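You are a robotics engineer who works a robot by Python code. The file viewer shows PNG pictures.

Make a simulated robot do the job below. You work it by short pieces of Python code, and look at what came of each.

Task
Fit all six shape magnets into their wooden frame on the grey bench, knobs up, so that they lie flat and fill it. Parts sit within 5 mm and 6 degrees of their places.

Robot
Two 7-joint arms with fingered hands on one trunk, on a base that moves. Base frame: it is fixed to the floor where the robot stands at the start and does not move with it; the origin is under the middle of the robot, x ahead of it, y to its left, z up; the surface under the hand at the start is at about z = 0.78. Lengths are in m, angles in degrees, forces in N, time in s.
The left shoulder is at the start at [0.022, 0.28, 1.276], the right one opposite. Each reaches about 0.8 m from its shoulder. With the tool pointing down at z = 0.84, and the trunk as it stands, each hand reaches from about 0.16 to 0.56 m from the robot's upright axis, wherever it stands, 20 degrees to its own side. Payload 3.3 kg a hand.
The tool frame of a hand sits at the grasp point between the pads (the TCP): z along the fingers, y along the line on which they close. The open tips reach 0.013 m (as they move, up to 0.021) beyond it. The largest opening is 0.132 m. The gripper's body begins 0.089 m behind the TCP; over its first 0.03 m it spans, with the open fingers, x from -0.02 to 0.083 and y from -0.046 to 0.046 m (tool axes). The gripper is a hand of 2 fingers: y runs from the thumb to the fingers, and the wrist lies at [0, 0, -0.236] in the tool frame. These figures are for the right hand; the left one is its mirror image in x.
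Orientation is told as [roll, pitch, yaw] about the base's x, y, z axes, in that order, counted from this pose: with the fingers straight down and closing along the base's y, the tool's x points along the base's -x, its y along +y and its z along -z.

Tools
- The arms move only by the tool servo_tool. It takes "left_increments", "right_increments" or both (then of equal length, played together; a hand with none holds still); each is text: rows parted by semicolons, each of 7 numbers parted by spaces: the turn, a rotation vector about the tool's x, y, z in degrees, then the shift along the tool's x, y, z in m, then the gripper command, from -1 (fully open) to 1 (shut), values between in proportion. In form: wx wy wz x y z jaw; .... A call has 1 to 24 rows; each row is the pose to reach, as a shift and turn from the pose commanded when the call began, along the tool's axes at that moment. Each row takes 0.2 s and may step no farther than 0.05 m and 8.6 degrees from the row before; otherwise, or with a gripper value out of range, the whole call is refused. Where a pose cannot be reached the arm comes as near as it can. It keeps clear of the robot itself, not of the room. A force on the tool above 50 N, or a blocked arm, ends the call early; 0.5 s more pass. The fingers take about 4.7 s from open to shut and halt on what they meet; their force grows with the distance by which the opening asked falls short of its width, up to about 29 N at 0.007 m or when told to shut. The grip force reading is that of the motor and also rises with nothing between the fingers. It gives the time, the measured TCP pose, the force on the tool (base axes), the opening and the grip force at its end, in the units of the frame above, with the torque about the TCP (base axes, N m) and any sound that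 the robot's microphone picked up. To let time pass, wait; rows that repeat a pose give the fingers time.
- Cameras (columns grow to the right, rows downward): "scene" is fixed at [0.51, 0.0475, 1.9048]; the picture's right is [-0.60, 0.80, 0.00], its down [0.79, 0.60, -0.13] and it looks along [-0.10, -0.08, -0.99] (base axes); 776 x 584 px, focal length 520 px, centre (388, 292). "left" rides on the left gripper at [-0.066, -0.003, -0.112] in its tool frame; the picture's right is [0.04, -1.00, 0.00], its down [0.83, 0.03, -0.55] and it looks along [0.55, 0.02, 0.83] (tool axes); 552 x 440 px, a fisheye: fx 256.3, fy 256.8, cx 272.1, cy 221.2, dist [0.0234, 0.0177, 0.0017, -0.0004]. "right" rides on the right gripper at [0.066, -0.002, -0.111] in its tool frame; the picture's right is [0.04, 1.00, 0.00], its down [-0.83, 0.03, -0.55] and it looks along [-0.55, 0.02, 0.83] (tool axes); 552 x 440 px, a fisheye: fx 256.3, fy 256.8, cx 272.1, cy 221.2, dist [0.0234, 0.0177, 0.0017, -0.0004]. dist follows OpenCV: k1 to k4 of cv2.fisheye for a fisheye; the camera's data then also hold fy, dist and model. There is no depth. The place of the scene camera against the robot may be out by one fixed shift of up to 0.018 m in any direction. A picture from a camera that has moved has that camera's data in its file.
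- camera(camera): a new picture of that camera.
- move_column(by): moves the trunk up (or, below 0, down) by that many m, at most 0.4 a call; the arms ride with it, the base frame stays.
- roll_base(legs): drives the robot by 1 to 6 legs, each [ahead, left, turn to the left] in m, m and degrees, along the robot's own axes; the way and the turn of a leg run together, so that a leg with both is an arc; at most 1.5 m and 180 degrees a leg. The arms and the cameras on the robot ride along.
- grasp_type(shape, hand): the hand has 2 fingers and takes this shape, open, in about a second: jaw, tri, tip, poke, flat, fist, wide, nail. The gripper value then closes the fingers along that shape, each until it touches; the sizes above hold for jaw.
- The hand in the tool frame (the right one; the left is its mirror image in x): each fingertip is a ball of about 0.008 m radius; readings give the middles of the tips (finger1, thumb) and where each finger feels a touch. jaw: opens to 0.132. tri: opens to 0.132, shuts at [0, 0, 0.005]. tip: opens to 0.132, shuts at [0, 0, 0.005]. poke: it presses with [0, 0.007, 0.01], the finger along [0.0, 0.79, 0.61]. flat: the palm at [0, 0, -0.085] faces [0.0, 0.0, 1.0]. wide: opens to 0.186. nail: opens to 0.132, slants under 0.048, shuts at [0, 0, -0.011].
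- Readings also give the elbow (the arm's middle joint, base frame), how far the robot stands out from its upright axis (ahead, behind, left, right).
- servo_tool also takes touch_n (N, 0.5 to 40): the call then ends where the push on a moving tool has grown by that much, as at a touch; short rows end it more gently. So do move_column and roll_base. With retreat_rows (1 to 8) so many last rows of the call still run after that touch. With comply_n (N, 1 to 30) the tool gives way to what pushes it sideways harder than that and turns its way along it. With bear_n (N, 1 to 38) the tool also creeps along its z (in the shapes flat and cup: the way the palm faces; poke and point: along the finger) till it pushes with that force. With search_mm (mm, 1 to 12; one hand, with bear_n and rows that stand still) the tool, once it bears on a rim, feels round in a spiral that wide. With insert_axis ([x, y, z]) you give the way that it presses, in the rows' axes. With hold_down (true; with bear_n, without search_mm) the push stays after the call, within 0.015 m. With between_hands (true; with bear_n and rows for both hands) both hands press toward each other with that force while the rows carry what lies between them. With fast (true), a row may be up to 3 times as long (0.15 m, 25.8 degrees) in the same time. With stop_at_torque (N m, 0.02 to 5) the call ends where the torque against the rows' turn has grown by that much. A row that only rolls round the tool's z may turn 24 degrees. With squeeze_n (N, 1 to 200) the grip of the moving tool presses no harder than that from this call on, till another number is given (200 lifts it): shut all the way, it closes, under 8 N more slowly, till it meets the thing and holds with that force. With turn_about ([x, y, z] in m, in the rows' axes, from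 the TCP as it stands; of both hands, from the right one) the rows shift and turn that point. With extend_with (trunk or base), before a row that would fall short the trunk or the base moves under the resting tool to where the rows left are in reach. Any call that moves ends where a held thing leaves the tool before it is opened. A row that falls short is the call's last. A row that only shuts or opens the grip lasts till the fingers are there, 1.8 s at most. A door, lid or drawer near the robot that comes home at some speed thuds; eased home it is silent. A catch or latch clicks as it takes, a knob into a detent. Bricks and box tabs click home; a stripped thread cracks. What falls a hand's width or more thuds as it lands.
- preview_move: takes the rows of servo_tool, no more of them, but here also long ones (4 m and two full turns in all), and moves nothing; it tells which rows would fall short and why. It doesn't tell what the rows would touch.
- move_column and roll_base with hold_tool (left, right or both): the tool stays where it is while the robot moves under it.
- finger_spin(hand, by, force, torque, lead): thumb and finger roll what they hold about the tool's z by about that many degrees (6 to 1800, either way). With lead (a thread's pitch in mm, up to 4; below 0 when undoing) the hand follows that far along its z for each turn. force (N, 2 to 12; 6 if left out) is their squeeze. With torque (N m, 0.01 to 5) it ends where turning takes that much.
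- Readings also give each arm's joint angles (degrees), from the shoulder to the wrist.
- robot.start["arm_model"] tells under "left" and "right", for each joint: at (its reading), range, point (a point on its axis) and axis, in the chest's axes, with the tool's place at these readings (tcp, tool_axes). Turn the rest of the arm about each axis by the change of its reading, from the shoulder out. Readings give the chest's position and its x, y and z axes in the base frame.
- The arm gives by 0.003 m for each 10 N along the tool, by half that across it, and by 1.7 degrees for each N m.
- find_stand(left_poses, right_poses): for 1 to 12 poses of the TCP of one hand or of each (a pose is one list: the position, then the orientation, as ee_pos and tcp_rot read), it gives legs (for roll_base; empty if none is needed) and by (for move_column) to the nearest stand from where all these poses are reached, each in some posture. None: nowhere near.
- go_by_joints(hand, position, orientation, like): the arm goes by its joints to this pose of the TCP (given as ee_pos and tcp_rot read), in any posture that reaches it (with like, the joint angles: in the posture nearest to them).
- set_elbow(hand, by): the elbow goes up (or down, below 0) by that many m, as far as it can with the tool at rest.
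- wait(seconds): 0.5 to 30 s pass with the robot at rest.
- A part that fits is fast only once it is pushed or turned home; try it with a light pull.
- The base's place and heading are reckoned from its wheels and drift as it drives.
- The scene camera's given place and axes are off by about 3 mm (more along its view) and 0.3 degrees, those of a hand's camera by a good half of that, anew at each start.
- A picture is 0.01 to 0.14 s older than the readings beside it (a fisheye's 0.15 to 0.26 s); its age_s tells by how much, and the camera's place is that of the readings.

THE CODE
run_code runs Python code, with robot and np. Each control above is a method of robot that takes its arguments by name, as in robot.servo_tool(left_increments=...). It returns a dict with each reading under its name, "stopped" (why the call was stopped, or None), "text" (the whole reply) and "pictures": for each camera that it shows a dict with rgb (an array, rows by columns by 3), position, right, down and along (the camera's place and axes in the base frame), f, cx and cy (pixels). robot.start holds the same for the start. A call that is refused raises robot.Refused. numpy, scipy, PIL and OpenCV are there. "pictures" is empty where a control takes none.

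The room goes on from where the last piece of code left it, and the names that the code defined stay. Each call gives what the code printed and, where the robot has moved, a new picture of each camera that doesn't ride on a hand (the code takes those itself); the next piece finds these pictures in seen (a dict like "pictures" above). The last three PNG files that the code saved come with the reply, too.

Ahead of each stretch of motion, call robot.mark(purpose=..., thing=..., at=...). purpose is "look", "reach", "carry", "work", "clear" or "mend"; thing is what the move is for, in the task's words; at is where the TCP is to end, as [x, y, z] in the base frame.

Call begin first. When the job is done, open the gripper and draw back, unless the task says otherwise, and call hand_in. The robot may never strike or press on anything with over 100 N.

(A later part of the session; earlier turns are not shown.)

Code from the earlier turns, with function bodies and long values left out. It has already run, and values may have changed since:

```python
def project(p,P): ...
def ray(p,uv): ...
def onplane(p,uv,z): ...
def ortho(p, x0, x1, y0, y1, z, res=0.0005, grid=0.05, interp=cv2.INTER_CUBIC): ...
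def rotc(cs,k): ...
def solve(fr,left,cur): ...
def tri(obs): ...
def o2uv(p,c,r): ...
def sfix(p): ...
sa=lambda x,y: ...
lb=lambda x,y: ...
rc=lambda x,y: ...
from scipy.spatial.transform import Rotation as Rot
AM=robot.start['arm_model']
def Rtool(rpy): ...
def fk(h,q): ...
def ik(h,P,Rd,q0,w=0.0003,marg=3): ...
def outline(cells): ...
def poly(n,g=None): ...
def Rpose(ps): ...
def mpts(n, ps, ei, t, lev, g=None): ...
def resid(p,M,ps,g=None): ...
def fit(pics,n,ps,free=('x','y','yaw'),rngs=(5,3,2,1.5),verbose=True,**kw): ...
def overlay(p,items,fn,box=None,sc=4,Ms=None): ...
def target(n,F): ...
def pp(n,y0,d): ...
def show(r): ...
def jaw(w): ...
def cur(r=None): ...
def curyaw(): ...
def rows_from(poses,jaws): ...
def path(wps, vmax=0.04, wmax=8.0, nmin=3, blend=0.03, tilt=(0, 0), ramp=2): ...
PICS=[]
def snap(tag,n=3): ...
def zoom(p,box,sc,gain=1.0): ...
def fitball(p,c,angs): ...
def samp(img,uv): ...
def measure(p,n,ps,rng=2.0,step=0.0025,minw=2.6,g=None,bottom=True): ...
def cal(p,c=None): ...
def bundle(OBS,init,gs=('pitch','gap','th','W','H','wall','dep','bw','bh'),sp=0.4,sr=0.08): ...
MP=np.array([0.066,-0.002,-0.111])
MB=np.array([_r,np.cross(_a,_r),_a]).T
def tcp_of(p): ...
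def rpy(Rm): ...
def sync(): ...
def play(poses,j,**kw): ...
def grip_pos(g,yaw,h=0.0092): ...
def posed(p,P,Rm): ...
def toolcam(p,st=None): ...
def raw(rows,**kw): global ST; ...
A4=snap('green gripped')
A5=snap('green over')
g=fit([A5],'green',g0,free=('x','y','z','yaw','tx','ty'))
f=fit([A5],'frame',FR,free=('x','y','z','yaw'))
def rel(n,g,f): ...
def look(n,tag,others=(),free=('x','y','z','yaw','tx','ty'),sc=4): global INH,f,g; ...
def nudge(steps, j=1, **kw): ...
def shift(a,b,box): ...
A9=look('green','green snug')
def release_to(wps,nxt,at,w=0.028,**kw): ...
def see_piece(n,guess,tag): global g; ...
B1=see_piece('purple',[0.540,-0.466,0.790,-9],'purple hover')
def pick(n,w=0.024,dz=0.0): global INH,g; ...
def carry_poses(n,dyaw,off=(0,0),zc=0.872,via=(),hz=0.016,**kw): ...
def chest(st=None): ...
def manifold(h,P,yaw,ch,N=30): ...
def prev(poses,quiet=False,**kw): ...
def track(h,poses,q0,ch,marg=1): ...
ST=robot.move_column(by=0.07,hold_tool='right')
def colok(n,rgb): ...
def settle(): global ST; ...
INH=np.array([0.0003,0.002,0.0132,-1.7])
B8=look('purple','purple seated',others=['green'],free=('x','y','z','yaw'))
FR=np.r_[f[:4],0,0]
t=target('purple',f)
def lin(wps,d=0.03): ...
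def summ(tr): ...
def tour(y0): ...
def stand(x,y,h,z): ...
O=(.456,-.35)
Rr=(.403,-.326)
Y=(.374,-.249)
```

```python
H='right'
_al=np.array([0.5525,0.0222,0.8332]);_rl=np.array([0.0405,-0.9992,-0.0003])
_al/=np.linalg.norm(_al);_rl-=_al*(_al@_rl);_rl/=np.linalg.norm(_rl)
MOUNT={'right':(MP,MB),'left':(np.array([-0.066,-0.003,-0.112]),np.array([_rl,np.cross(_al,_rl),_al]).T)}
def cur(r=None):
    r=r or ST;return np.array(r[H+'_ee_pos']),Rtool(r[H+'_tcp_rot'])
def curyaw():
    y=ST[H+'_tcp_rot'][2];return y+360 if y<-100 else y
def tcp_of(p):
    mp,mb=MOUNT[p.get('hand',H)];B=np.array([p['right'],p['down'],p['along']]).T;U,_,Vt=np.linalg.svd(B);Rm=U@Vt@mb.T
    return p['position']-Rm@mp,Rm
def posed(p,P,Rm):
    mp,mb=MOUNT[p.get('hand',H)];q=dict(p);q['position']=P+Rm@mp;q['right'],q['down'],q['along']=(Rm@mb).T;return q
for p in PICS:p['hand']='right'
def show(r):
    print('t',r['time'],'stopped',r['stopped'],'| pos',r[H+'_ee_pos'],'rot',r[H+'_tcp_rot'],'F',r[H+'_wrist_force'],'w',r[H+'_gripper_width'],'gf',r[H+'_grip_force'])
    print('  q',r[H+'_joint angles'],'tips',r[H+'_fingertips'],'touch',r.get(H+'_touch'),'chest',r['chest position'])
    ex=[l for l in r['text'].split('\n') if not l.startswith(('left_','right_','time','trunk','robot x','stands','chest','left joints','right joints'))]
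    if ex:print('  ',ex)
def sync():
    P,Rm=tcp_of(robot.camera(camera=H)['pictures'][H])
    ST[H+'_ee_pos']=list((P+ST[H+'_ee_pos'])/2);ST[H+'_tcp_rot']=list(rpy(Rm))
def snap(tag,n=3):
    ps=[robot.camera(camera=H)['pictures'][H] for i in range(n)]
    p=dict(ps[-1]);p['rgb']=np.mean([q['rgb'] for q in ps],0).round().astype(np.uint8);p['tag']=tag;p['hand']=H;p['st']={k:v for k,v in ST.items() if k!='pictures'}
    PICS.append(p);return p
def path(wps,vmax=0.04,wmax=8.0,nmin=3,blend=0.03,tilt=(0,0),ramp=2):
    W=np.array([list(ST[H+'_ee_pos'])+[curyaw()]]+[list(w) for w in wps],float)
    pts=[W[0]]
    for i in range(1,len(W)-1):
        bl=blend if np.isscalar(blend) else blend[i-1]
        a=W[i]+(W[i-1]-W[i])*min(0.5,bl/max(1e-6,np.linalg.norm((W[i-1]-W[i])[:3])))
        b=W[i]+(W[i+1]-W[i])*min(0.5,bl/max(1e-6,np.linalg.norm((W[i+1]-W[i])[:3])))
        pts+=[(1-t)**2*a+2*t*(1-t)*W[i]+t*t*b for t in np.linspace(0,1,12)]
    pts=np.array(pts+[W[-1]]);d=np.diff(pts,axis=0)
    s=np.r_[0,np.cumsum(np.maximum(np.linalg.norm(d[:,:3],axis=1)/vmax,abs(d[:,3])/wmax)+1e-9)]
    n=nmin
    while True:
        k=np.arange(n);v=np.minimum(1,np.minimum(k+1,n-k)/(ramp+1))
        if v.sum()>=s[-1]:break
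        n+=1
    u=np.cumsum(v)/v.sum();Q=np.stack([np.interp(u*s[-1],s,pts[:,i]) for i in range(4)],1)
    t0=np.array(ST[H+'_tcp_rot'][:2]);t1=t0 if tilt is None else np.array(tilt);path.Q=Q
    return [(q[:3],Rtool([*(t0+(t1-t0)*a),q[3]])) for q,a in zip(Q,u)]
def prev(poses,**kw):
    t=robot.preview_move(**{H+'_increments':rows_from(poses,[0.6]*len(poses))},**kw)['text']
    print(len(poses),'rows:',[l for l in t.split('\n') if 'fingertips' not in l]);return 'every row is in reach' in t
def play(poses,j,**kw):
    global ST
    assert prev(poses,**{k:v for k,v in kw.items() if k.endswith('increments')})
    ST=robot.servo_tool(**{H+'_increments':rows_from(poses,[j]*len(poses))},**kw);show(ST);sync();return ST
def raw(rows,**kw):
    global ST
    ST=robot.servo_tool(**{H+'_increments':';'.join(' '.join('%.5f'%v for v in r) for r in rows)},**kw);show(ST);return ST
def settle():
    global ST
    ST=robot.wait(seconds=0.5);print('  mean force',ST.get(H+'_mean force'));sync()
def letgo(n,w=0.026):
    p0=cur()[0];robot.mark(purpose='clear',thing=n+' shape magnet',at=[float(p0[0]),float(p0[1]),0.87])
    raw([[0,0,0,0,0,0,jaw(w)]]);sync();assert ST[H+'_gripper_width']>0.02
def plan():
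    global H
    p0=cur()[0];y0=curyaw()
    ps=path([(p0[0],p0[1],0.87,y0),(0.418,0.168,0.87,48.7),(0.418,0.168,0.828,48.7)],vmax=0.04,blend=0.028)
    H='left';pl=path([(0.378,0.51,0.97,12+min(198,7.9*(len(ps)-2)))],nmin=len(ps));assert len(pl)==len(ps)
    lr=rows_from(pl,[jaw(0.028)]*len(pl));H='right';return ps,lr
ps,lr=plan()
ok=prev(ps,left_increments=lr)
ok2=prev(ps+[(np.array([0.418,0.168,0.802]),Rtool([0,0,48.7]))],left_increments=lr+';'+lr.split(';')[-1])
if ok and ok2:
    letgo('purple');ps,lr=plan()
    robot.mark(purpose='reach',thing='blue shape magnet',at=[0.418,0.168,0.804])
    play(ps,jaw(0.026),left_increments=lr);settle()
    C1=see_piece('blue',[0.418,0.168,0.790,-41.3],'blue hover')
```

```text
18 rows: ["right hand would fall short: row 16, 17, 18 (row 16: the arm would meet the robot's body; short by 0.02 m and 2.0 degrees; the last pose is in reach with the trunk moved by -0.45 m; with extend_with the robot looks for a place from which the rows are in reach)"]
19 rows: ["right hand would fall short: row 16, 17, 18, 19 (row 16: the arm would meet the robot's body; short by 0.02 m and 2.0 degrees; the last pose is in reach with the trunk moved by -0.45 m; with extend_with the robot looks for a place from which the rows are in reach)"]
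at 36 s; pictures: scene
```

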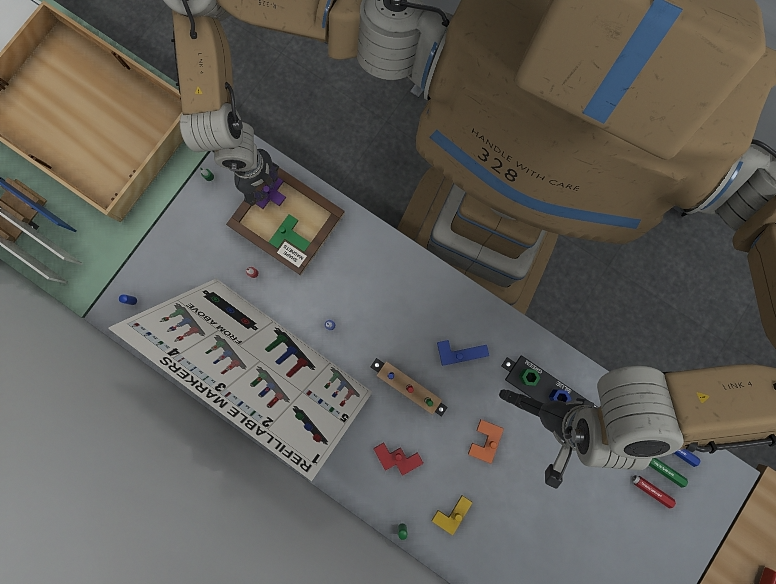

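```python
p0=cur()[0];y0=curyaw()
for tg in ((0.418,0.13),(0.418,0.15),(0.418,0.168),(0.30,0.13),(0.30,0.168),(0.35,0.168),(0.48,0.13),(0.46,0.16)):
    ps=path([(p0[0],p0[1],0.87,y0),(*tg,0.87,48.7),(*tg,0.802,48.7)],vmax=0.04,blend=0.028);print(tg,end=' ');prev(ps)
    print('    ',track('right',ps,ST['right_joint angles'],chest())[-1].round(0))
print(ST['left_ee_pos'],ST['left_elbow'])
```

```text
(0.418, 0.13) 18 rows: ['every row is in reach']
     [  87.  -18. -119.   61.  -64.   10.   46.    0.    0.]
(0.418, 0.15) 18 rows: ["right hand would fall short: row 16, 17, 18 (row 16: the arm would meet the robot's body; short by 0.019 m and 1.0 degrees; the last pose is in reach with the trunk moved by -0.3 m; with extend_with the robot looks for a place from which the rows are in reach)"]
     [  82.  -22. -111.   49.  -71.    5.   36.    1.    0.]
(0.418, 0.168) 19 rows: ["right hand would fall short: row 16, 17, 18, 19 (row 16: the arm would meet the robot's body; short by 0.01 m and 1.0 degrees; the last pose is in reach with the trunk moved by -0.45 m; with extend_with the robot looks for a place from which the rows are in reach)"]
     [ 74. -22. -93.  41. -78. -13.  25.   5.   2.]
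(0.3, 0.13) 18 rows: ["right hand would fall short: row 16, 17, 18 (row 16: the arm would meet the robot's body; short by 0.021 m and 1.0 degrees; the last pose is in reach with the trunk moved by -0.25 m; with extend_with the robot looks for a place from which the rows are in reach)"]
     [  88.  -22. -117.   86.  -64.   -1.   71.    0.    0.]
(0.3, 0.168) 19 rows: ["right hand would fall short: row 16, 17, 18, 19 (row 16: the arm would meet the robot's body; short by 0.03 m and 2.0 degrees; no clear posture reaches the last pose from here; it does with the base 0.0 m ahead and 0.1 to the left; it does with the tool turned by [10.0, 11.0, 0.0] degrees about the base axes; with extend_with the robot looks for a place from which the rows are in reach)"]
     [ 71. -22. -96.  69. -83. -18.  54.   4.   2.]
(0.35, 0.168) 19 rows: ["right hand would fall short: row 16, 17, 18, 19 (row 16: the arm would meet the robot's body; short by 0.01 m and 1.0 degrees; the last pose is in reach with the trunk moved by -0.35 m; with extend_with the robot looks for a place from which the rows are in reach)"]
     [ 71. -22. -92.  56. -83. -18.  41.   2.   1.]
(0.48, 0.13) 18 rows: ["right hand would fall short: row 16, 17, 18 (row 16: the arm would meet the robot's body; short by 0.012 m and 1.0 degrees; the last pose is in reach with the trunk moved by -0.1 m; with extend_with the robot looks for a place from which the rows are in reach)"]
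     [  85.  -22. -126.   40.  -61.   21.   33.    3.    1.]
(0.46, 0.16) 19 rows: ["right hand would fall short: row 16, 17, 18, 19 (row 16: the arm would meet the robot's body; short by 0.01 m and 1.0 degrees; the last pose is in reach with the trunk moved by -0.45 m; with extend_with the robot looks for a place from which the rows are in reach)"]
     [  81.  -22. -111.   39.  -69.    6.   27.    8.    3.]
[0.4279, 0.3087, 1.0609] [0.2595, 0.4347, 1.3657]
at 36 s; pictures: scene
```

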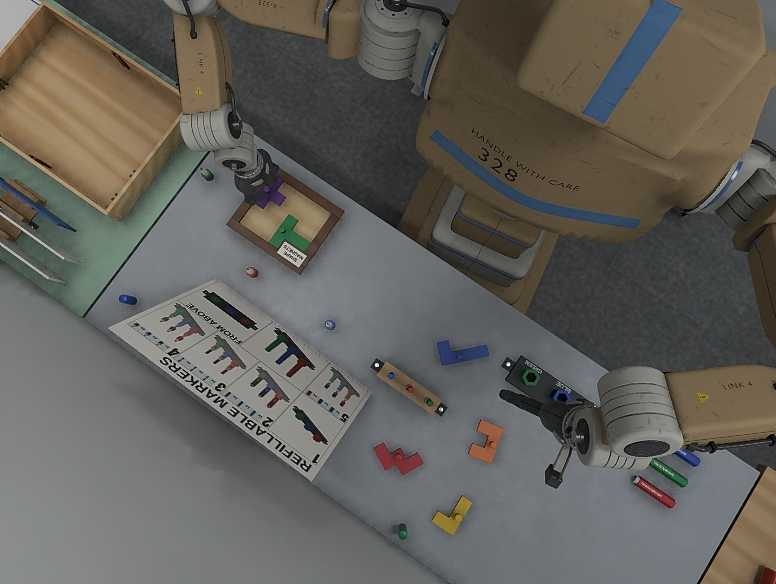

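```python
for h in AM:AM[h]['range'][1]=[-18.0,89.0]
Bp=(.351,-.303)
def run(h,s,q0,W,verbose=False):
    ch=stand(*s);p,Rm,_=fk(h,q0);p=ch[1]@p+ch[0];yy=rpy(ch[1]@Rm)[2]
    W=[(*p,yy)]+W;es=[];qs=[]
    for a,b in zip(W[:-1],W[1:]):
        tr=track(h,lin([a,b],0.06),q0,ch);q0=tr[-1,:7];es.append(int(tr[:,7].max()));qs.append(q0)
    qs=np.array(qs);print(h,s,es,'j2',qs[:,1].round(0),'j4min',qs[:,3].min().round(0));return q0
for s in ((0.085,0.145,6,1.2235),(0.085,0.135,8,1.2235),(0.075,0.16,4,1.2235)):
    run('right',s,ST['right_joint angles'],[(.418,.168,.87,49),(.418,.168,.802,49),(.418,.168,.87,49),(*Bp,.868,182),(*Bp,.815,182),(*Bp,.88,182)])
    ql=run('left',s,ST['left_joint angles'],[(.523,.33,.87,195),(.523,.33,.802,195),(.523,.33,.93,195),(.5,.25,.94,150)])
WL=[(*O,.87,92),(*O,.815,92),(*O,.88,92),(.55,-0.12,.93,110),(.66,.19,.93,156),(.66,.19,.802,156),(.66,.19,.93,156),(.55,-0.12,.93,60),(*Rr,.87,2),(*Rr,.815,2),(.55,-.12,.93,30),(.66,.19,.92,60),(.682,.36,.86,92),(.682,.36,.802,92),(.66,.19,.92,92),(.55,-.1,.93,92),(*Y,.87,92),(*Y,.815,92)]
for s in ((0.135,-0.19,-28,1.2235),(0.135,-0.21,-27,1.2),(0.135,-0.20,-30,1.2235),(0.12,-0.22,-28,1.2235),(0.14,-0.18,-31,1.24)):
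    run('left',s,ql,WL)
```

```text
right (0.085, 0.145, 6, 1.2235) [0, 0, 0, 1, 0, 1] j2 [-11. -13. -11.  88.  84.  88.] j4min 76.0
left (0.085, 0.145, 6, 1.2235) [0, 0, 0, 0] j2 [ 5.  2.  6. -5.] j4min 48.0
right (0.085, 0.135, 8, 1.2235) [0, 0, 0, 4, 0, 5] j2 [-10. -13. -10.  88.  87.  88.] j4min 76.0
left (0.085, 0.135, 8, 1.2235) [0, 0, 0, 0] j2 [ 2. -1.  3. -7.] j4min 43.0
right (0.075, 0.16, 4, 1.2235) [0, 0, 0, 0, 0, 0] j2 [-10. -13. -10.  84.  79.  85.] j4min 74.0
left (0.075, 0.16, 4, 1.2235) [0, 0, 0, 0] j2 [ 4.  1.  5. -7.] j4min 46.0
left (0.135, -0.19, -28, 1.2235) [0, 0, 0, 0, 0, 0, 0, 0, 0, 0, 0, 0, 0, 0, 0, 0, 0, 0] j2 [-12. -14. -12.  38.  80.  73.  80.  34. -15. -17.  32.  79.  73.  69.  81.  40.  -4.  -6.] j4min 34.0
left (0.135, -0.21, -27, 1.2) [0, 0, 0, 0, 9, 0, 9, 6, 0, 0, 0, 3, 1, 0, 3, 0, 0, 0] j2 [ -8. -10.  -8.  42.  76.  75.  76.  36. -13. -16.  33.  78.  68.  66.  77.  41.  -4.  -6.] j4min 23.0
left (0.135, -0.2, -30, 1.2235) [0, 0, 0, 0, 12, 0, 12, 9, 0, 0, 0, 6, 2, 0, 6, 2, 0, 0] j2 [ -7.  -9.  -7.  43.  81.  78.  81.  37. -12. -15.  34.  83.  75.  72.  83.  42.  -4.  -6.] j4min 32.0
left (0.12, -0.22, -28, 1.2235) [0, 0, 0, 0, 0, 0, 0, 0, 0, 0, 0, 0, 2, 2, 4, 0, 0, 0] j2 [ -5.  -7.  -5.  44.  79.  73.  79.  40.  -8. -11.  38.  78.  63.  63.  80.  47.   2.   0.] j4min 10.0
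left (0.14, -0.18, -31, 1.24) [0, 0, 0, 0, 7, 0, 7, 2, 0, 0, 0, 1, 2, 0, 2, 0, 0, 0] j2 [-11. -13. -10.  40.  84.  78.  84.  34. -16. -17.  33.  87.  81.  76.  87.  39.  -7.  -9.] j4min 43.0
at 36 s; pictures: none, as the robot has not moved
```

```python
def roll_to(x,y,h,**kw):
    global ST
    x0,y0,h0=ST['robot x, y, heading'];a=np.radians((h0+h)/2);d=np.array([x-x0,y-y0]);t=np.radians(h-h0)/2;k=1/np.sinc(t/np.pi)
    leg=[float(k*(d[0]*np.cos(a)+d[1]*np.sin(a))),float(k*(-d[0]*np.sin(a)+d[1]*np.cos(a))),float(h-h0)]
    ST=robot.roll_base(legs=[leg],**kw);show(ST);print('  base',ST['robot x, y, heading']);sync()
letgo('purple')
p0=cur()[0];y0=curyaw()
robot.mark(purpose='reach',thing='blue shape magnet',at=[0.418,0.168,0.804])
play(path([(p0[0],p0[1],0.868,y0),(0.396,0.107,0.85,56.5)],vmax=0.042,blend=0.026),jaw(0.026))
roll_to(0.08,0.16,4)
C1=see_piece('blue',[0.418,0.168,0.790,-41.3],'blue hover')
```

```text
t 37.1 stopped None | pos [0.379, -0.3785, 0.8133] rot [0.0, 0.1, 94.1] F [0.0, 0.6, -0.2] w 0.0275 gf 13.2
  q [107.4, 86.7, -135.6, 116.6, -62.9, -11.9, -55.6] tips [[-0.0006, 0.0174, 0.0036], [0.0003, -0.0219, 0.0045]] touch None chest [0.0675, 0.0524, 1.2235]
15 rows: ['every row is in reach']
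t 41.3 stopped None | pos [0.3953, 0.1052, 0.8467] rot [-0.2, -0.1, 56.8] F [0.3, 0.4, -1.0] w 0.0247 gf 0.0
  q [92.0, -9.4, -109.5, 82.8, -70.6, 3.1, 47.6] tips [[0.0004, 0.0208, 0.0053], [-0.0001, -0.0213, 0.0056]] touch None chest [0.069, 0.0559, 1.2246]
t 43.1 stopped None | pos [0.4164, 0.1659, 0.8487] rot [-0.1, 0.0, 49.0] F [0.0, -0.3, 0.5] w 0.0247 gf 0.0
  q [92.0, -9.4, -109.5, 82.9, -70.7, 3.0, 47.7] tips [[0.0004, 0.0208, 0.0053], [-0.0001, -0.0213, 0.0056]] touch None chest [0.0868, 0.16, 1.2235]
  base [0.0767, 0.1606, 4.1]
blue pose [0.417  0.167  0.7905] [-41.74   0.     0.  ] {} N 115 px 0.23 sd [0.06 0.07 0.16 0.07]
  in tool [-0.0008  0.0022  0.0574] -90.7
at 43 s; pictures: scene, a.png, b.png
```

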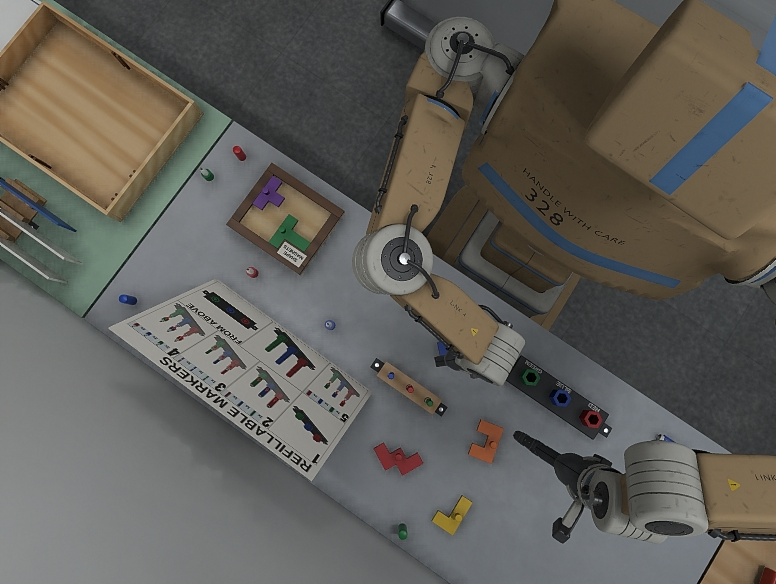

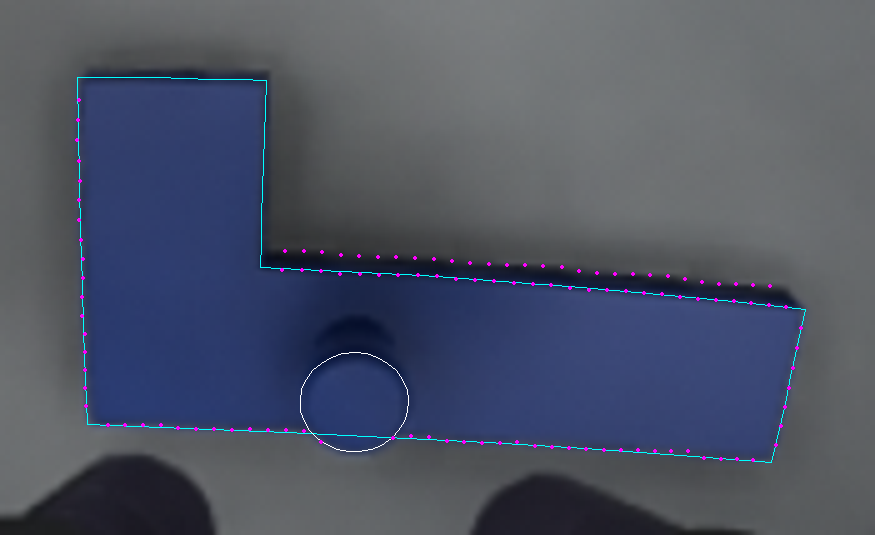

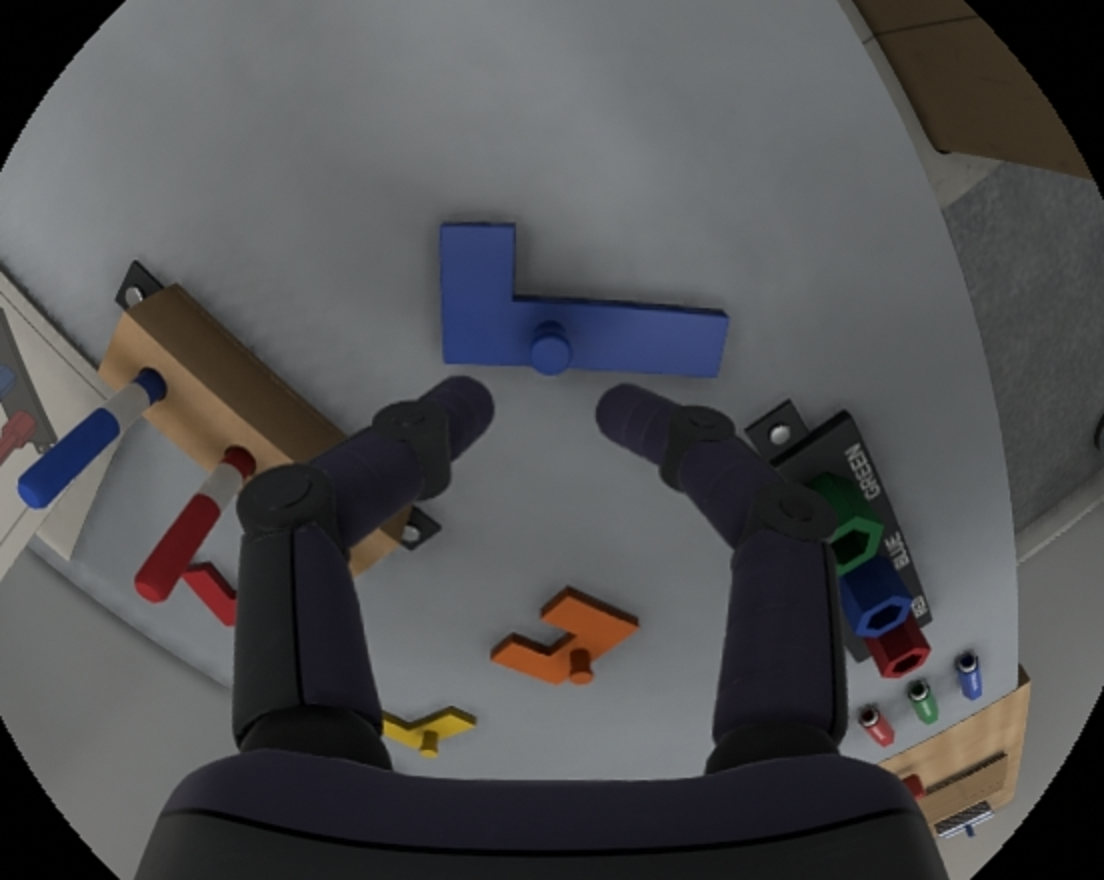

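```python
WANT={'right':np.array([-0.0006,0.0008,0.0142])}
def pick(n,w=0.026,dz=0.0):
    global g,INH
    P,Rm=tcp_of(PICS[-1]);it=Rm.T@(g[:3]-P);d=it-WANT[H];d[2]+=dz;j=jaw(w)
    robot.mark(purpose='reach',thing=n+' shape magnet',at=[float(v) for v in P+Rm@d])
    rows=[[0,0,0,d[0]*a,d[1]*a,d[2]*b,j] for a,b in((.6,.2),(1,.5),(1,.8),(1,.96),(1,1))]
    P0,R0_=cur();assert prev([(P0+R0_@np.array(r[3:6]),R0_) for r in rows])
    raw(rows,touch_n=5);sync()
    p=snap(n+' around');q=fit([p],n,g,free=('x','y','z','yaw'));P,Rm=tcp_of(p);e=Rm.T@(q[:3]-P)-WANT[H];print('  off',(e*1e3).round(1))
    if abs(e).max()>0.005:
        overlay(p,[(n,q)],'a.png',sc=5,Ms=fit.Ms);raise Exception('check')
    e=np.where(abs(e)>[0.0013,0.002,0.002],e*0.7,0)
    raw(([[0,0,0,*e,j]] if e.any() else [])+[[0,0,0,*e,1]],squeeze_n=14);sync()
    p=snap(n+' gripped');g=fit([p],n,q,free=('x','y','z','yaw'));P,Rm=tcp_of(p);INH=np.r_[Rm.T@(g[:3]-P),g[3]-rpy(Rm)[2]];print('  INH',INH.round(4))
    overlay(p,[(n,g)],'a.png',sc=5,Ms=fit.Ms)
pick('blue')
FR=np.array([0.4005,-0.3135,0.802,2.4,0,0])
ps=carry_poses('blue',134,off=(2,2),zc=0.865,vmax=0.042,blend=0.025);prev(ps)
print(track('right',ps,ST['right_joint angles'],chest())[::3].round(0))
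```

```text
5 rows: ['every row is in reach']
t 45.3 stopped None | pos [0.4173, 0.1649, 0.8048] rot [-0.1, 0.0, 49.0] F [0.6, 0.5, -0.6] w 0.0247 gf 0.1
  q [86.5, -11.1, -113.5, 77.2, -67.0, 0.2, 44.4] tips [[0.0004, 0.0208, 0.0053], [-0.0001, -0.0213, 0.0056]] touch None chest [0.0868, 0.1601, 1.2235]
blue pose [0.4178 0.1683 0.7871] [-41.57   0.     0.  ] {} N 94 px 0.29 sd [0.06 0.08 0.13 0.09]
  off [-0.3  1.2  3.7]
t 46.7 stopped None | pos [0.4176, 0.1665, 0.8025] rot [-0.1, 0.0, 49.0] F [0.2, 0.0, -0.2] w 0.0081 gf 14.0
  q [86.2, -11.2, -113.8, 76.7, -66.8, 0.1, 44.1] tips [[-0.0012, 0.0119, 0.0051], [-0.0008, -0.0116, 0.0042]] touch [[-0.0006, 0.007, 0.0046], [0.0, -0.0062, 0.0036]] chest [0.0868, 0.1601, 1.2235]
blue pose [0.4172 0.1689 0.7904] [-41.96   0.     0.  ] {} N 89 px 0.23 sd [0.04 0.05 0.1  0.05]
  INH [ -0.0008   0.0022   0.013  -90.965 ]
21 rows: ['every row is in reach']
[[  88.  -11. -113.   77.  -68.    2.   44.    0.    0.]
 [  96.    0. -109.   97.  -70.    2.   37.    0.    0.]
 [  98.   15. -114.  114.  -67.   -2.   14.    0.    0.]
 [ 101.   30. -119.  125.  -65.   -6.  -15.    0.    0.]
 [ 105.   48. -125.  131.  -65.   -8.  -51.    0.    0.]
 [ 110.   67. -129.  130.  -68.   -8.  -94.    0.    0.]
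 [ 115.   83. -131.  122.  -74.   -7. -140.    0.    0.]]
at 47 s; pictures: scene, a.png
```

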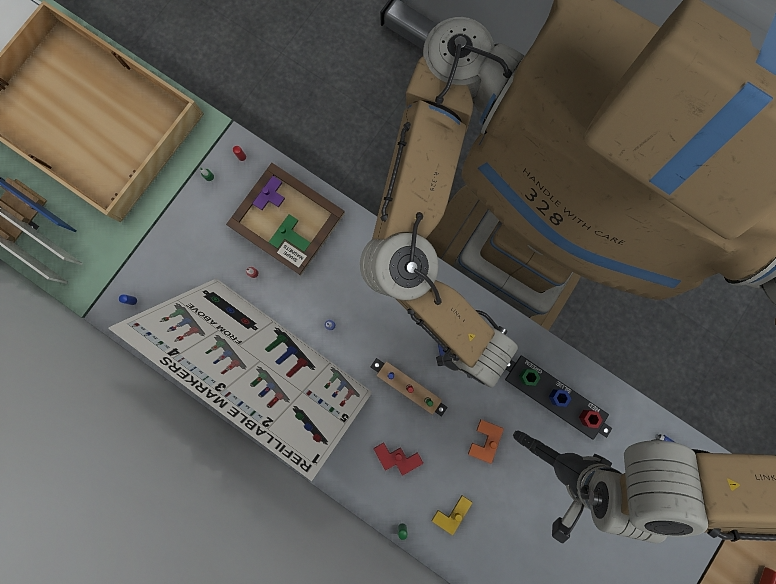

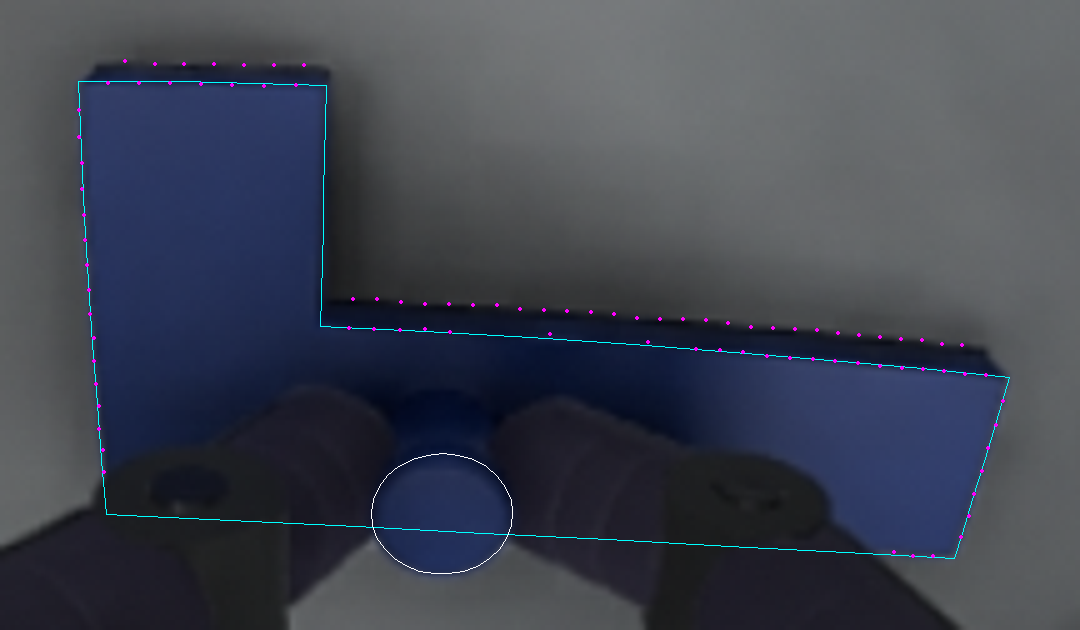

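```python
ps=carry_poses('blue',134,off=(-0.5,2),zc=0.865,hz=0.014,vmax=0.042,blend=0.025)
robot.mark(purpose='carry',thing='blue shape magnet',at=carry_poses.at)
play(ps,1);settle()
C4=look('blue','blue over',others=['green','purple'])
g2=fit([C4],'blue',np.r_[g[:4],f[4:]],free=('x','y','z','yaw'));rel('blue',g2,f)
```

```text
21 rows: ['every row is in reach']
t 52.0 stopped None | pos [0.3452, -0.2974, 0.8278] rot [-0.1, 0.0, -176.7] F [-0.3, -0.2, -0.1] w 0.0081 gf 14.0
  q [104.2, 84.2, -129.1, 118.2, -66.1, -11.0, -148.1] tips [[-0.0012, 0.0119, 0.0051], [0.0001, -0.0104, 0.0048]] touch [[-0.001, 0.0072, 0.0056], [-0.0012, -0.0059, 0.0039]] chest [0.086, 0.1576, 1.2252]
  mean force [0.19, 0.13, -0.24]
frame pose [ 0.4005 -0.313   0.8023] [2.51 0.27 0.1 ] {} N 320 px 0.19 sd [0.03 0.04 0.02 0.02 0.04 0.03]
blue pose [ 0.3447 -0.2997  0.8152] [-268.24   -1.13   -0.76] {} N 88 px 0.25 sd [0.1  0.12 0.3  0.15 0.44 0.37]
  in tool [-0.001   0.002   0.0131] -91.58
  blue off its place (frame axes, mm): [-3.59  2.88 12.86] yaw -0.75 tilt [-1.4  -0.86]
green pose [ 0.4259 -0.298   0.8023] [-87.5    0.27   0.1 ] {} N 63 px 0.2 sd [0.05 0.03 0.07]
  green off its place (frame axes, mm): [0.19 0.93 0.02] yaw -0.02 tilt [0. 0.]
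purple pose [ 0.3803 -0.3789  0.8021] [92.49  0.27  0.1 ] {} N 59 px 0.29 sd [0.06 0.09 0.16]
  purple off its place (frame axes, mm): [ 2.66 -0.45 -0.26] yaw -0.03 tilt [0. 0.]
blue pose [ 0.345  -0.3     0.8162] [-268.69    0.27    0.1 ] {} N 87 px 0.27 sd [0.06 0.05 0.13 0.07]
  blue off its place (frame axes, mm): [-3.31  2.56 13.86] yaw -1.21 tilt [0. 0.]
at 52 s; pictures: scene, a.png
```

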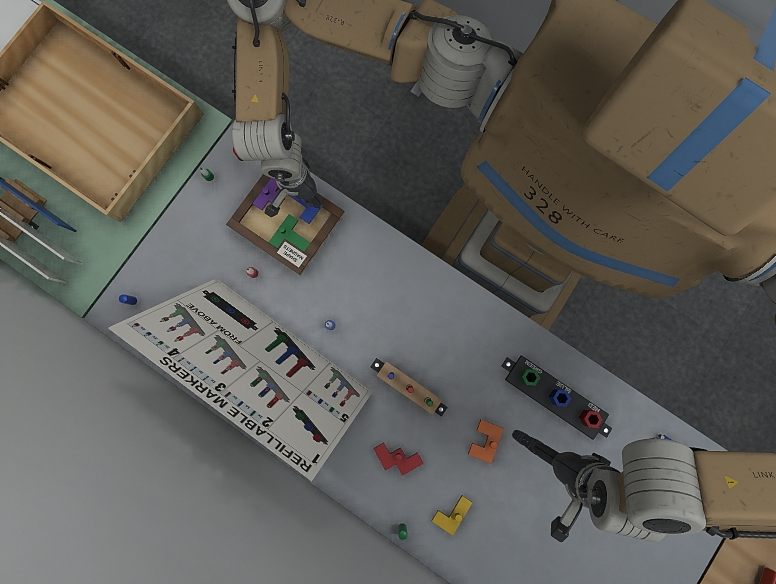

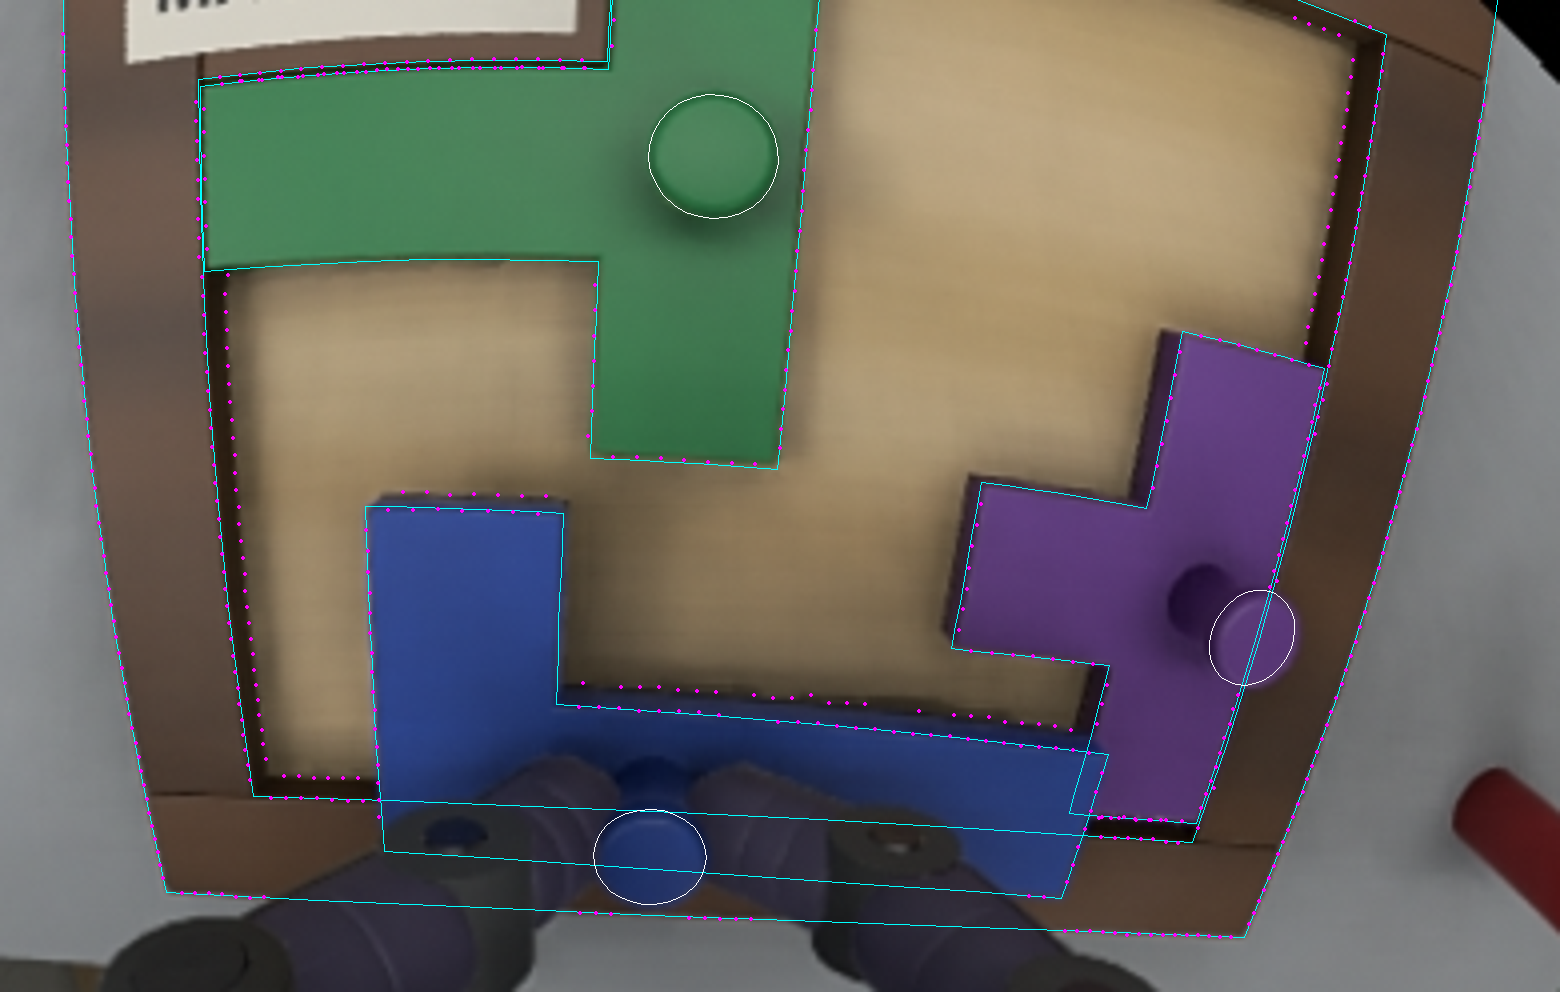

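```python
FR=np.r_[f[:4],0,0];INH=np.array([-0.001,0.002,0.0128,-91.8])
nudge([(3.5,-0.7,-1.5,0.7),(4.4,-1,-4.5,1),(4.4,-1,-8,1),(4.2,-1.3,-11,1),(2.9,-2.6,-12,1),(2.2,-3.2,-12.3,1)],touch_n=6)
settle()
C5=look('blue','blue seated',others=['green','purple'],free=('x','y','z','yaw'))
```

```text
t 54.0 stopped None | pos [0.3499, -0.3011, 0.8153] rot [0.0, -0.1, -175.7] F [0.1, -0.1, 0.1] w 0.0081 gf 13.9
  q [95.6, 83.1, -122.9, 115.3, -63.6, -11.3, -150.9] tips [[-0.0012, 0.0119, 0.0051], [0.0001, -0.0104, 0.0048]] touch [[-0.0007, 0.0063, 0.0053], [-0.001, -0.0065, 0.0035]] chest [0.0854, 0.1584, 1.2244]
  mean force [-0.19, 0.17, -0.19]
frame pose [ 0.3999 -0.3141  0.8012] [2.45 0.27 0.05] {} N 328 px 0.17 sd [0.02 0.03 0.02 0.01 0.03 0.02]
blue pose [ 0.3484 -0.3036  0.8017] [-267.49    0.      0.  ] {} N 96 px 0.28 sd [0.06 0.05 0.11 0.07]
  in tool [-0.001   0.0023  0.0125] -91.75
  blue off its place (frame axes, mm): [ 0.55 -0.23  0.59] yaw 0.05 tilt [-0.27 -0.05]
green pose [ 0.4254 -0.2992  0.8012] [-87.52   0.27   0.05] {} N 81 px 0.24 sd [0.05 0.03 0.07]
  green off its place (frame axes, mm): [0.3  0.93 0.04] yaw 0.02 tilt [0. 0.]
purple pose [ 0.3797 -0.3802  0.8009] [92.94  0.27  0.05] {} N 72 px 0.39 sd [0.08 0.1  0.18]
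  purple off its place (frame axes, mm): [ 2.73 -0.73 -0.28] yaw 0.49 tilt [0. 0.]
at 55 s; pictures: scene, a.png
```

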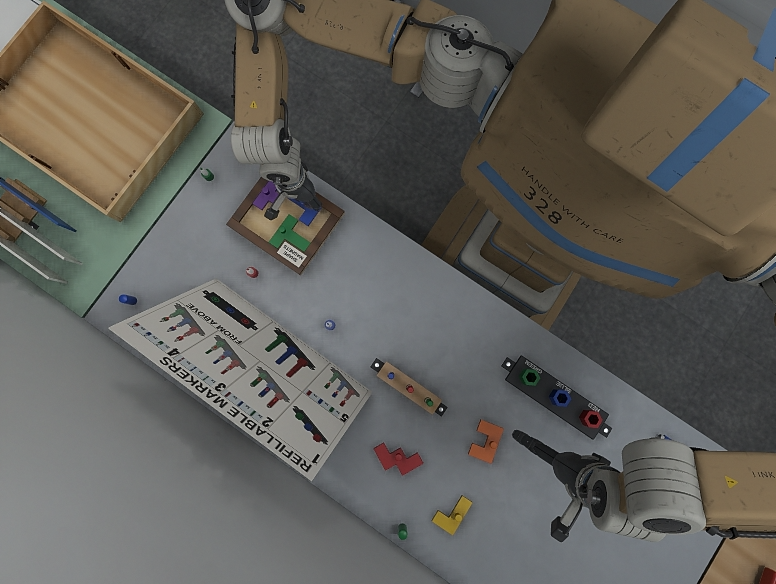

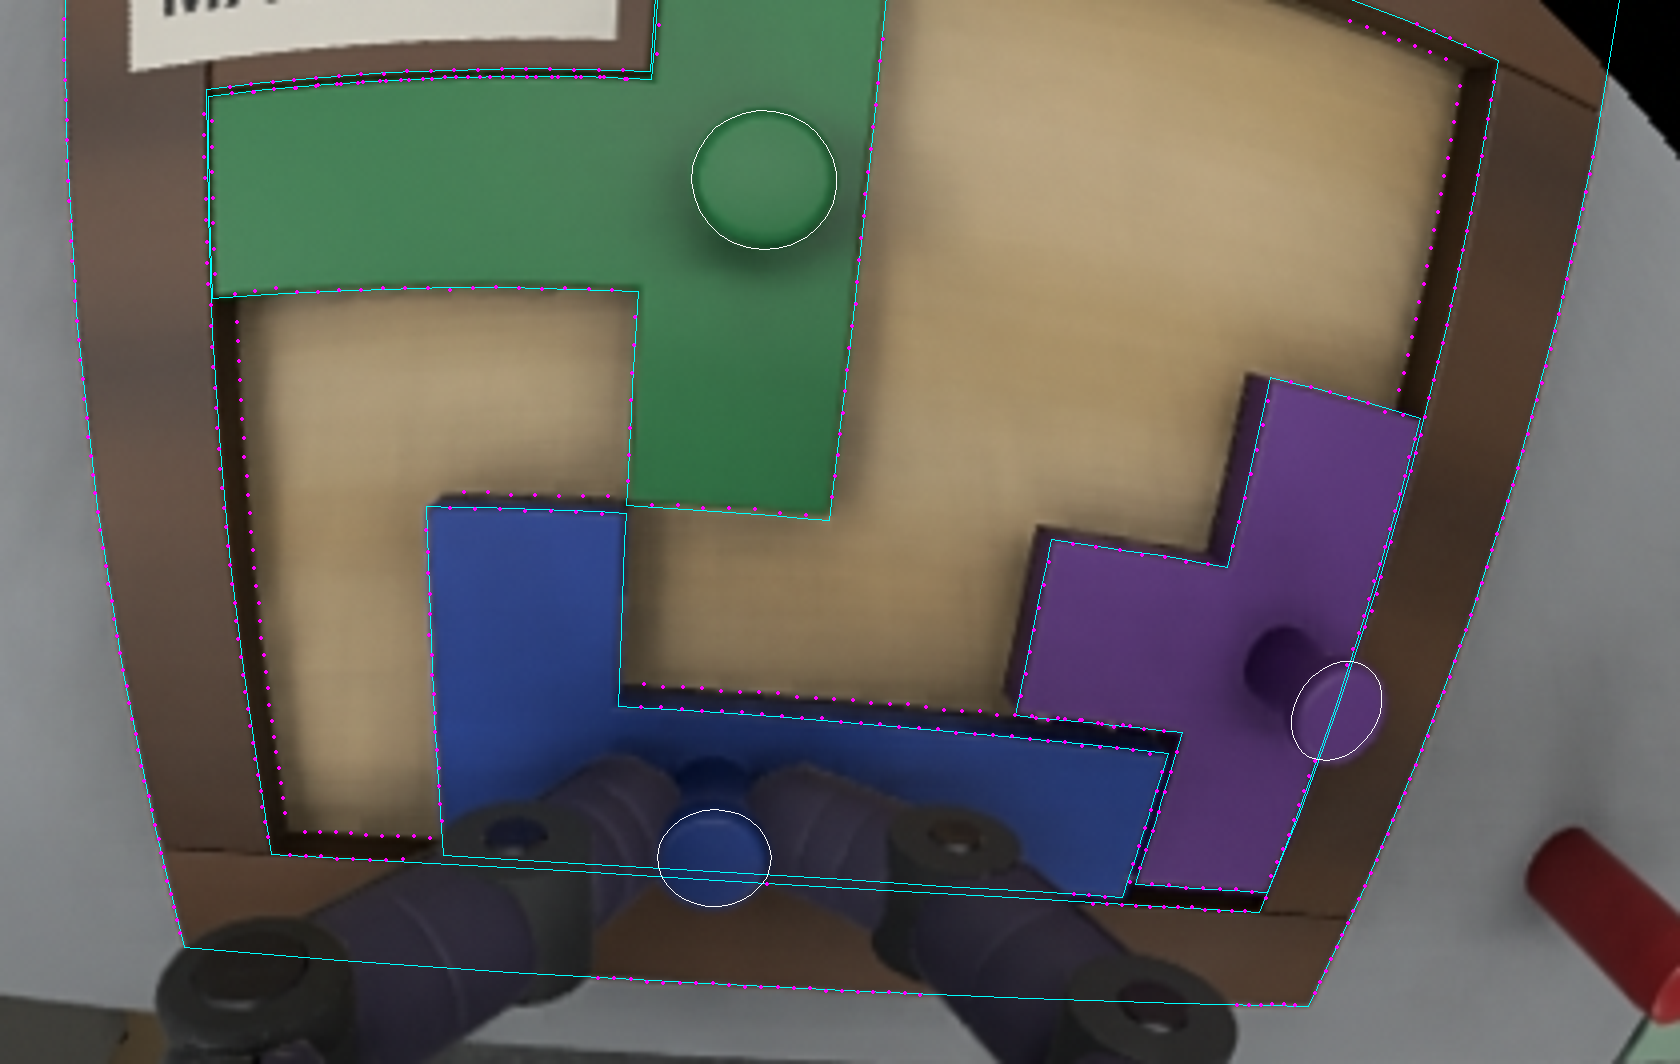

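```python
nudge([(-1.2,-0.2,0,0),(-1.9,-0.3,0,0)],squeeze_n=4)
settle()
C6=look('blue','blue snug',others=['green','purple'],free=('x','y','z','yaw'));show(ST)
```

```text
t 55.5 stopped None | pos [0.3484, -0.3036, 0.8124] rot [0.0, 0.0, -175.7] F [1.7, -1.0, 1.3] w 0.0082 gf 4.5
  q [95.5, 83.8, -122.9, 115.4, -63.6, -11.5, -151.4] tips [[0.0, 0.0121, 0.0054], [-0.0004, -0.011, 0.005]] touch [[-0.0001, 0.0085, 0.0065], [-0.0005, -0.0062, 0.0033]] chest [0.0855, 0.1585, 1.2244]
  mean force [1.06, 0.07, 0.39]
frame pose [ 0.4002 -0.3141  0.8009] [2.49 0.23 0.05] {} N 324 px 0.18 sd [0.02 0.04 0.02 0.01 0.03 0.02]
blue pose [ 0.3472 -0.3053  0.8015] [-267.23    0.      0.  ] {} N 97 px 0.26 sd [0.05 0.04 0.11 0.06]
  in tool [-0.0004  0.0023  0.0123] -91.51
  blue off its place (frame axes, mm): [-1.   -1.73  0.59] yaw 0.28 tilt [-0.23 -0.05]
green pose [ 0.4257 -0.2991  0.801 ] [-87.52   0.23   0.05] {} N 80 px 0.24 sd [0.06 0.03 0.08]
  green off its place (frame axes, mm): [0.24 0.97 0.03] yaw -0.01 tilt [0. 0.]
purple pose [ 0.38   -0.3803  0.8007] [93.07  0.23  0.05] {} N 71 px 0.35 sd [0.07 0.08 0.16]
  purple off its place (frame axes, mm): [ 2.68 -0.76 -0.24] yaw 0.58 tilt [0. 0.]
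t 56.0 stopped None | pos [np.float64(0.3478681009845549), np.float64(-0.3031992841623394), np.float64(0.813268931797519)] rot [np.float64(-0.00968644490119683), np.float64(0.05369189010722027), np.float64(-175.71562864434566)] F [-0.2, 0.2, 1.0] w 0.0074 gf 4.4
  q [95.6, 83.7, -122.9, 115.5, -63.6, -11.5, -151.4] tips [[0.0, 0.0121, 0.0054], [-0.0004, -0.011, 0.005]] touch [[0.0002, 0.0073, 0.0065], [-0.0002, -0.0057, 0.0054]] chest [0.0855, 0.1585, 1.2244]
at 56 s; pictures: scene, a.png
```

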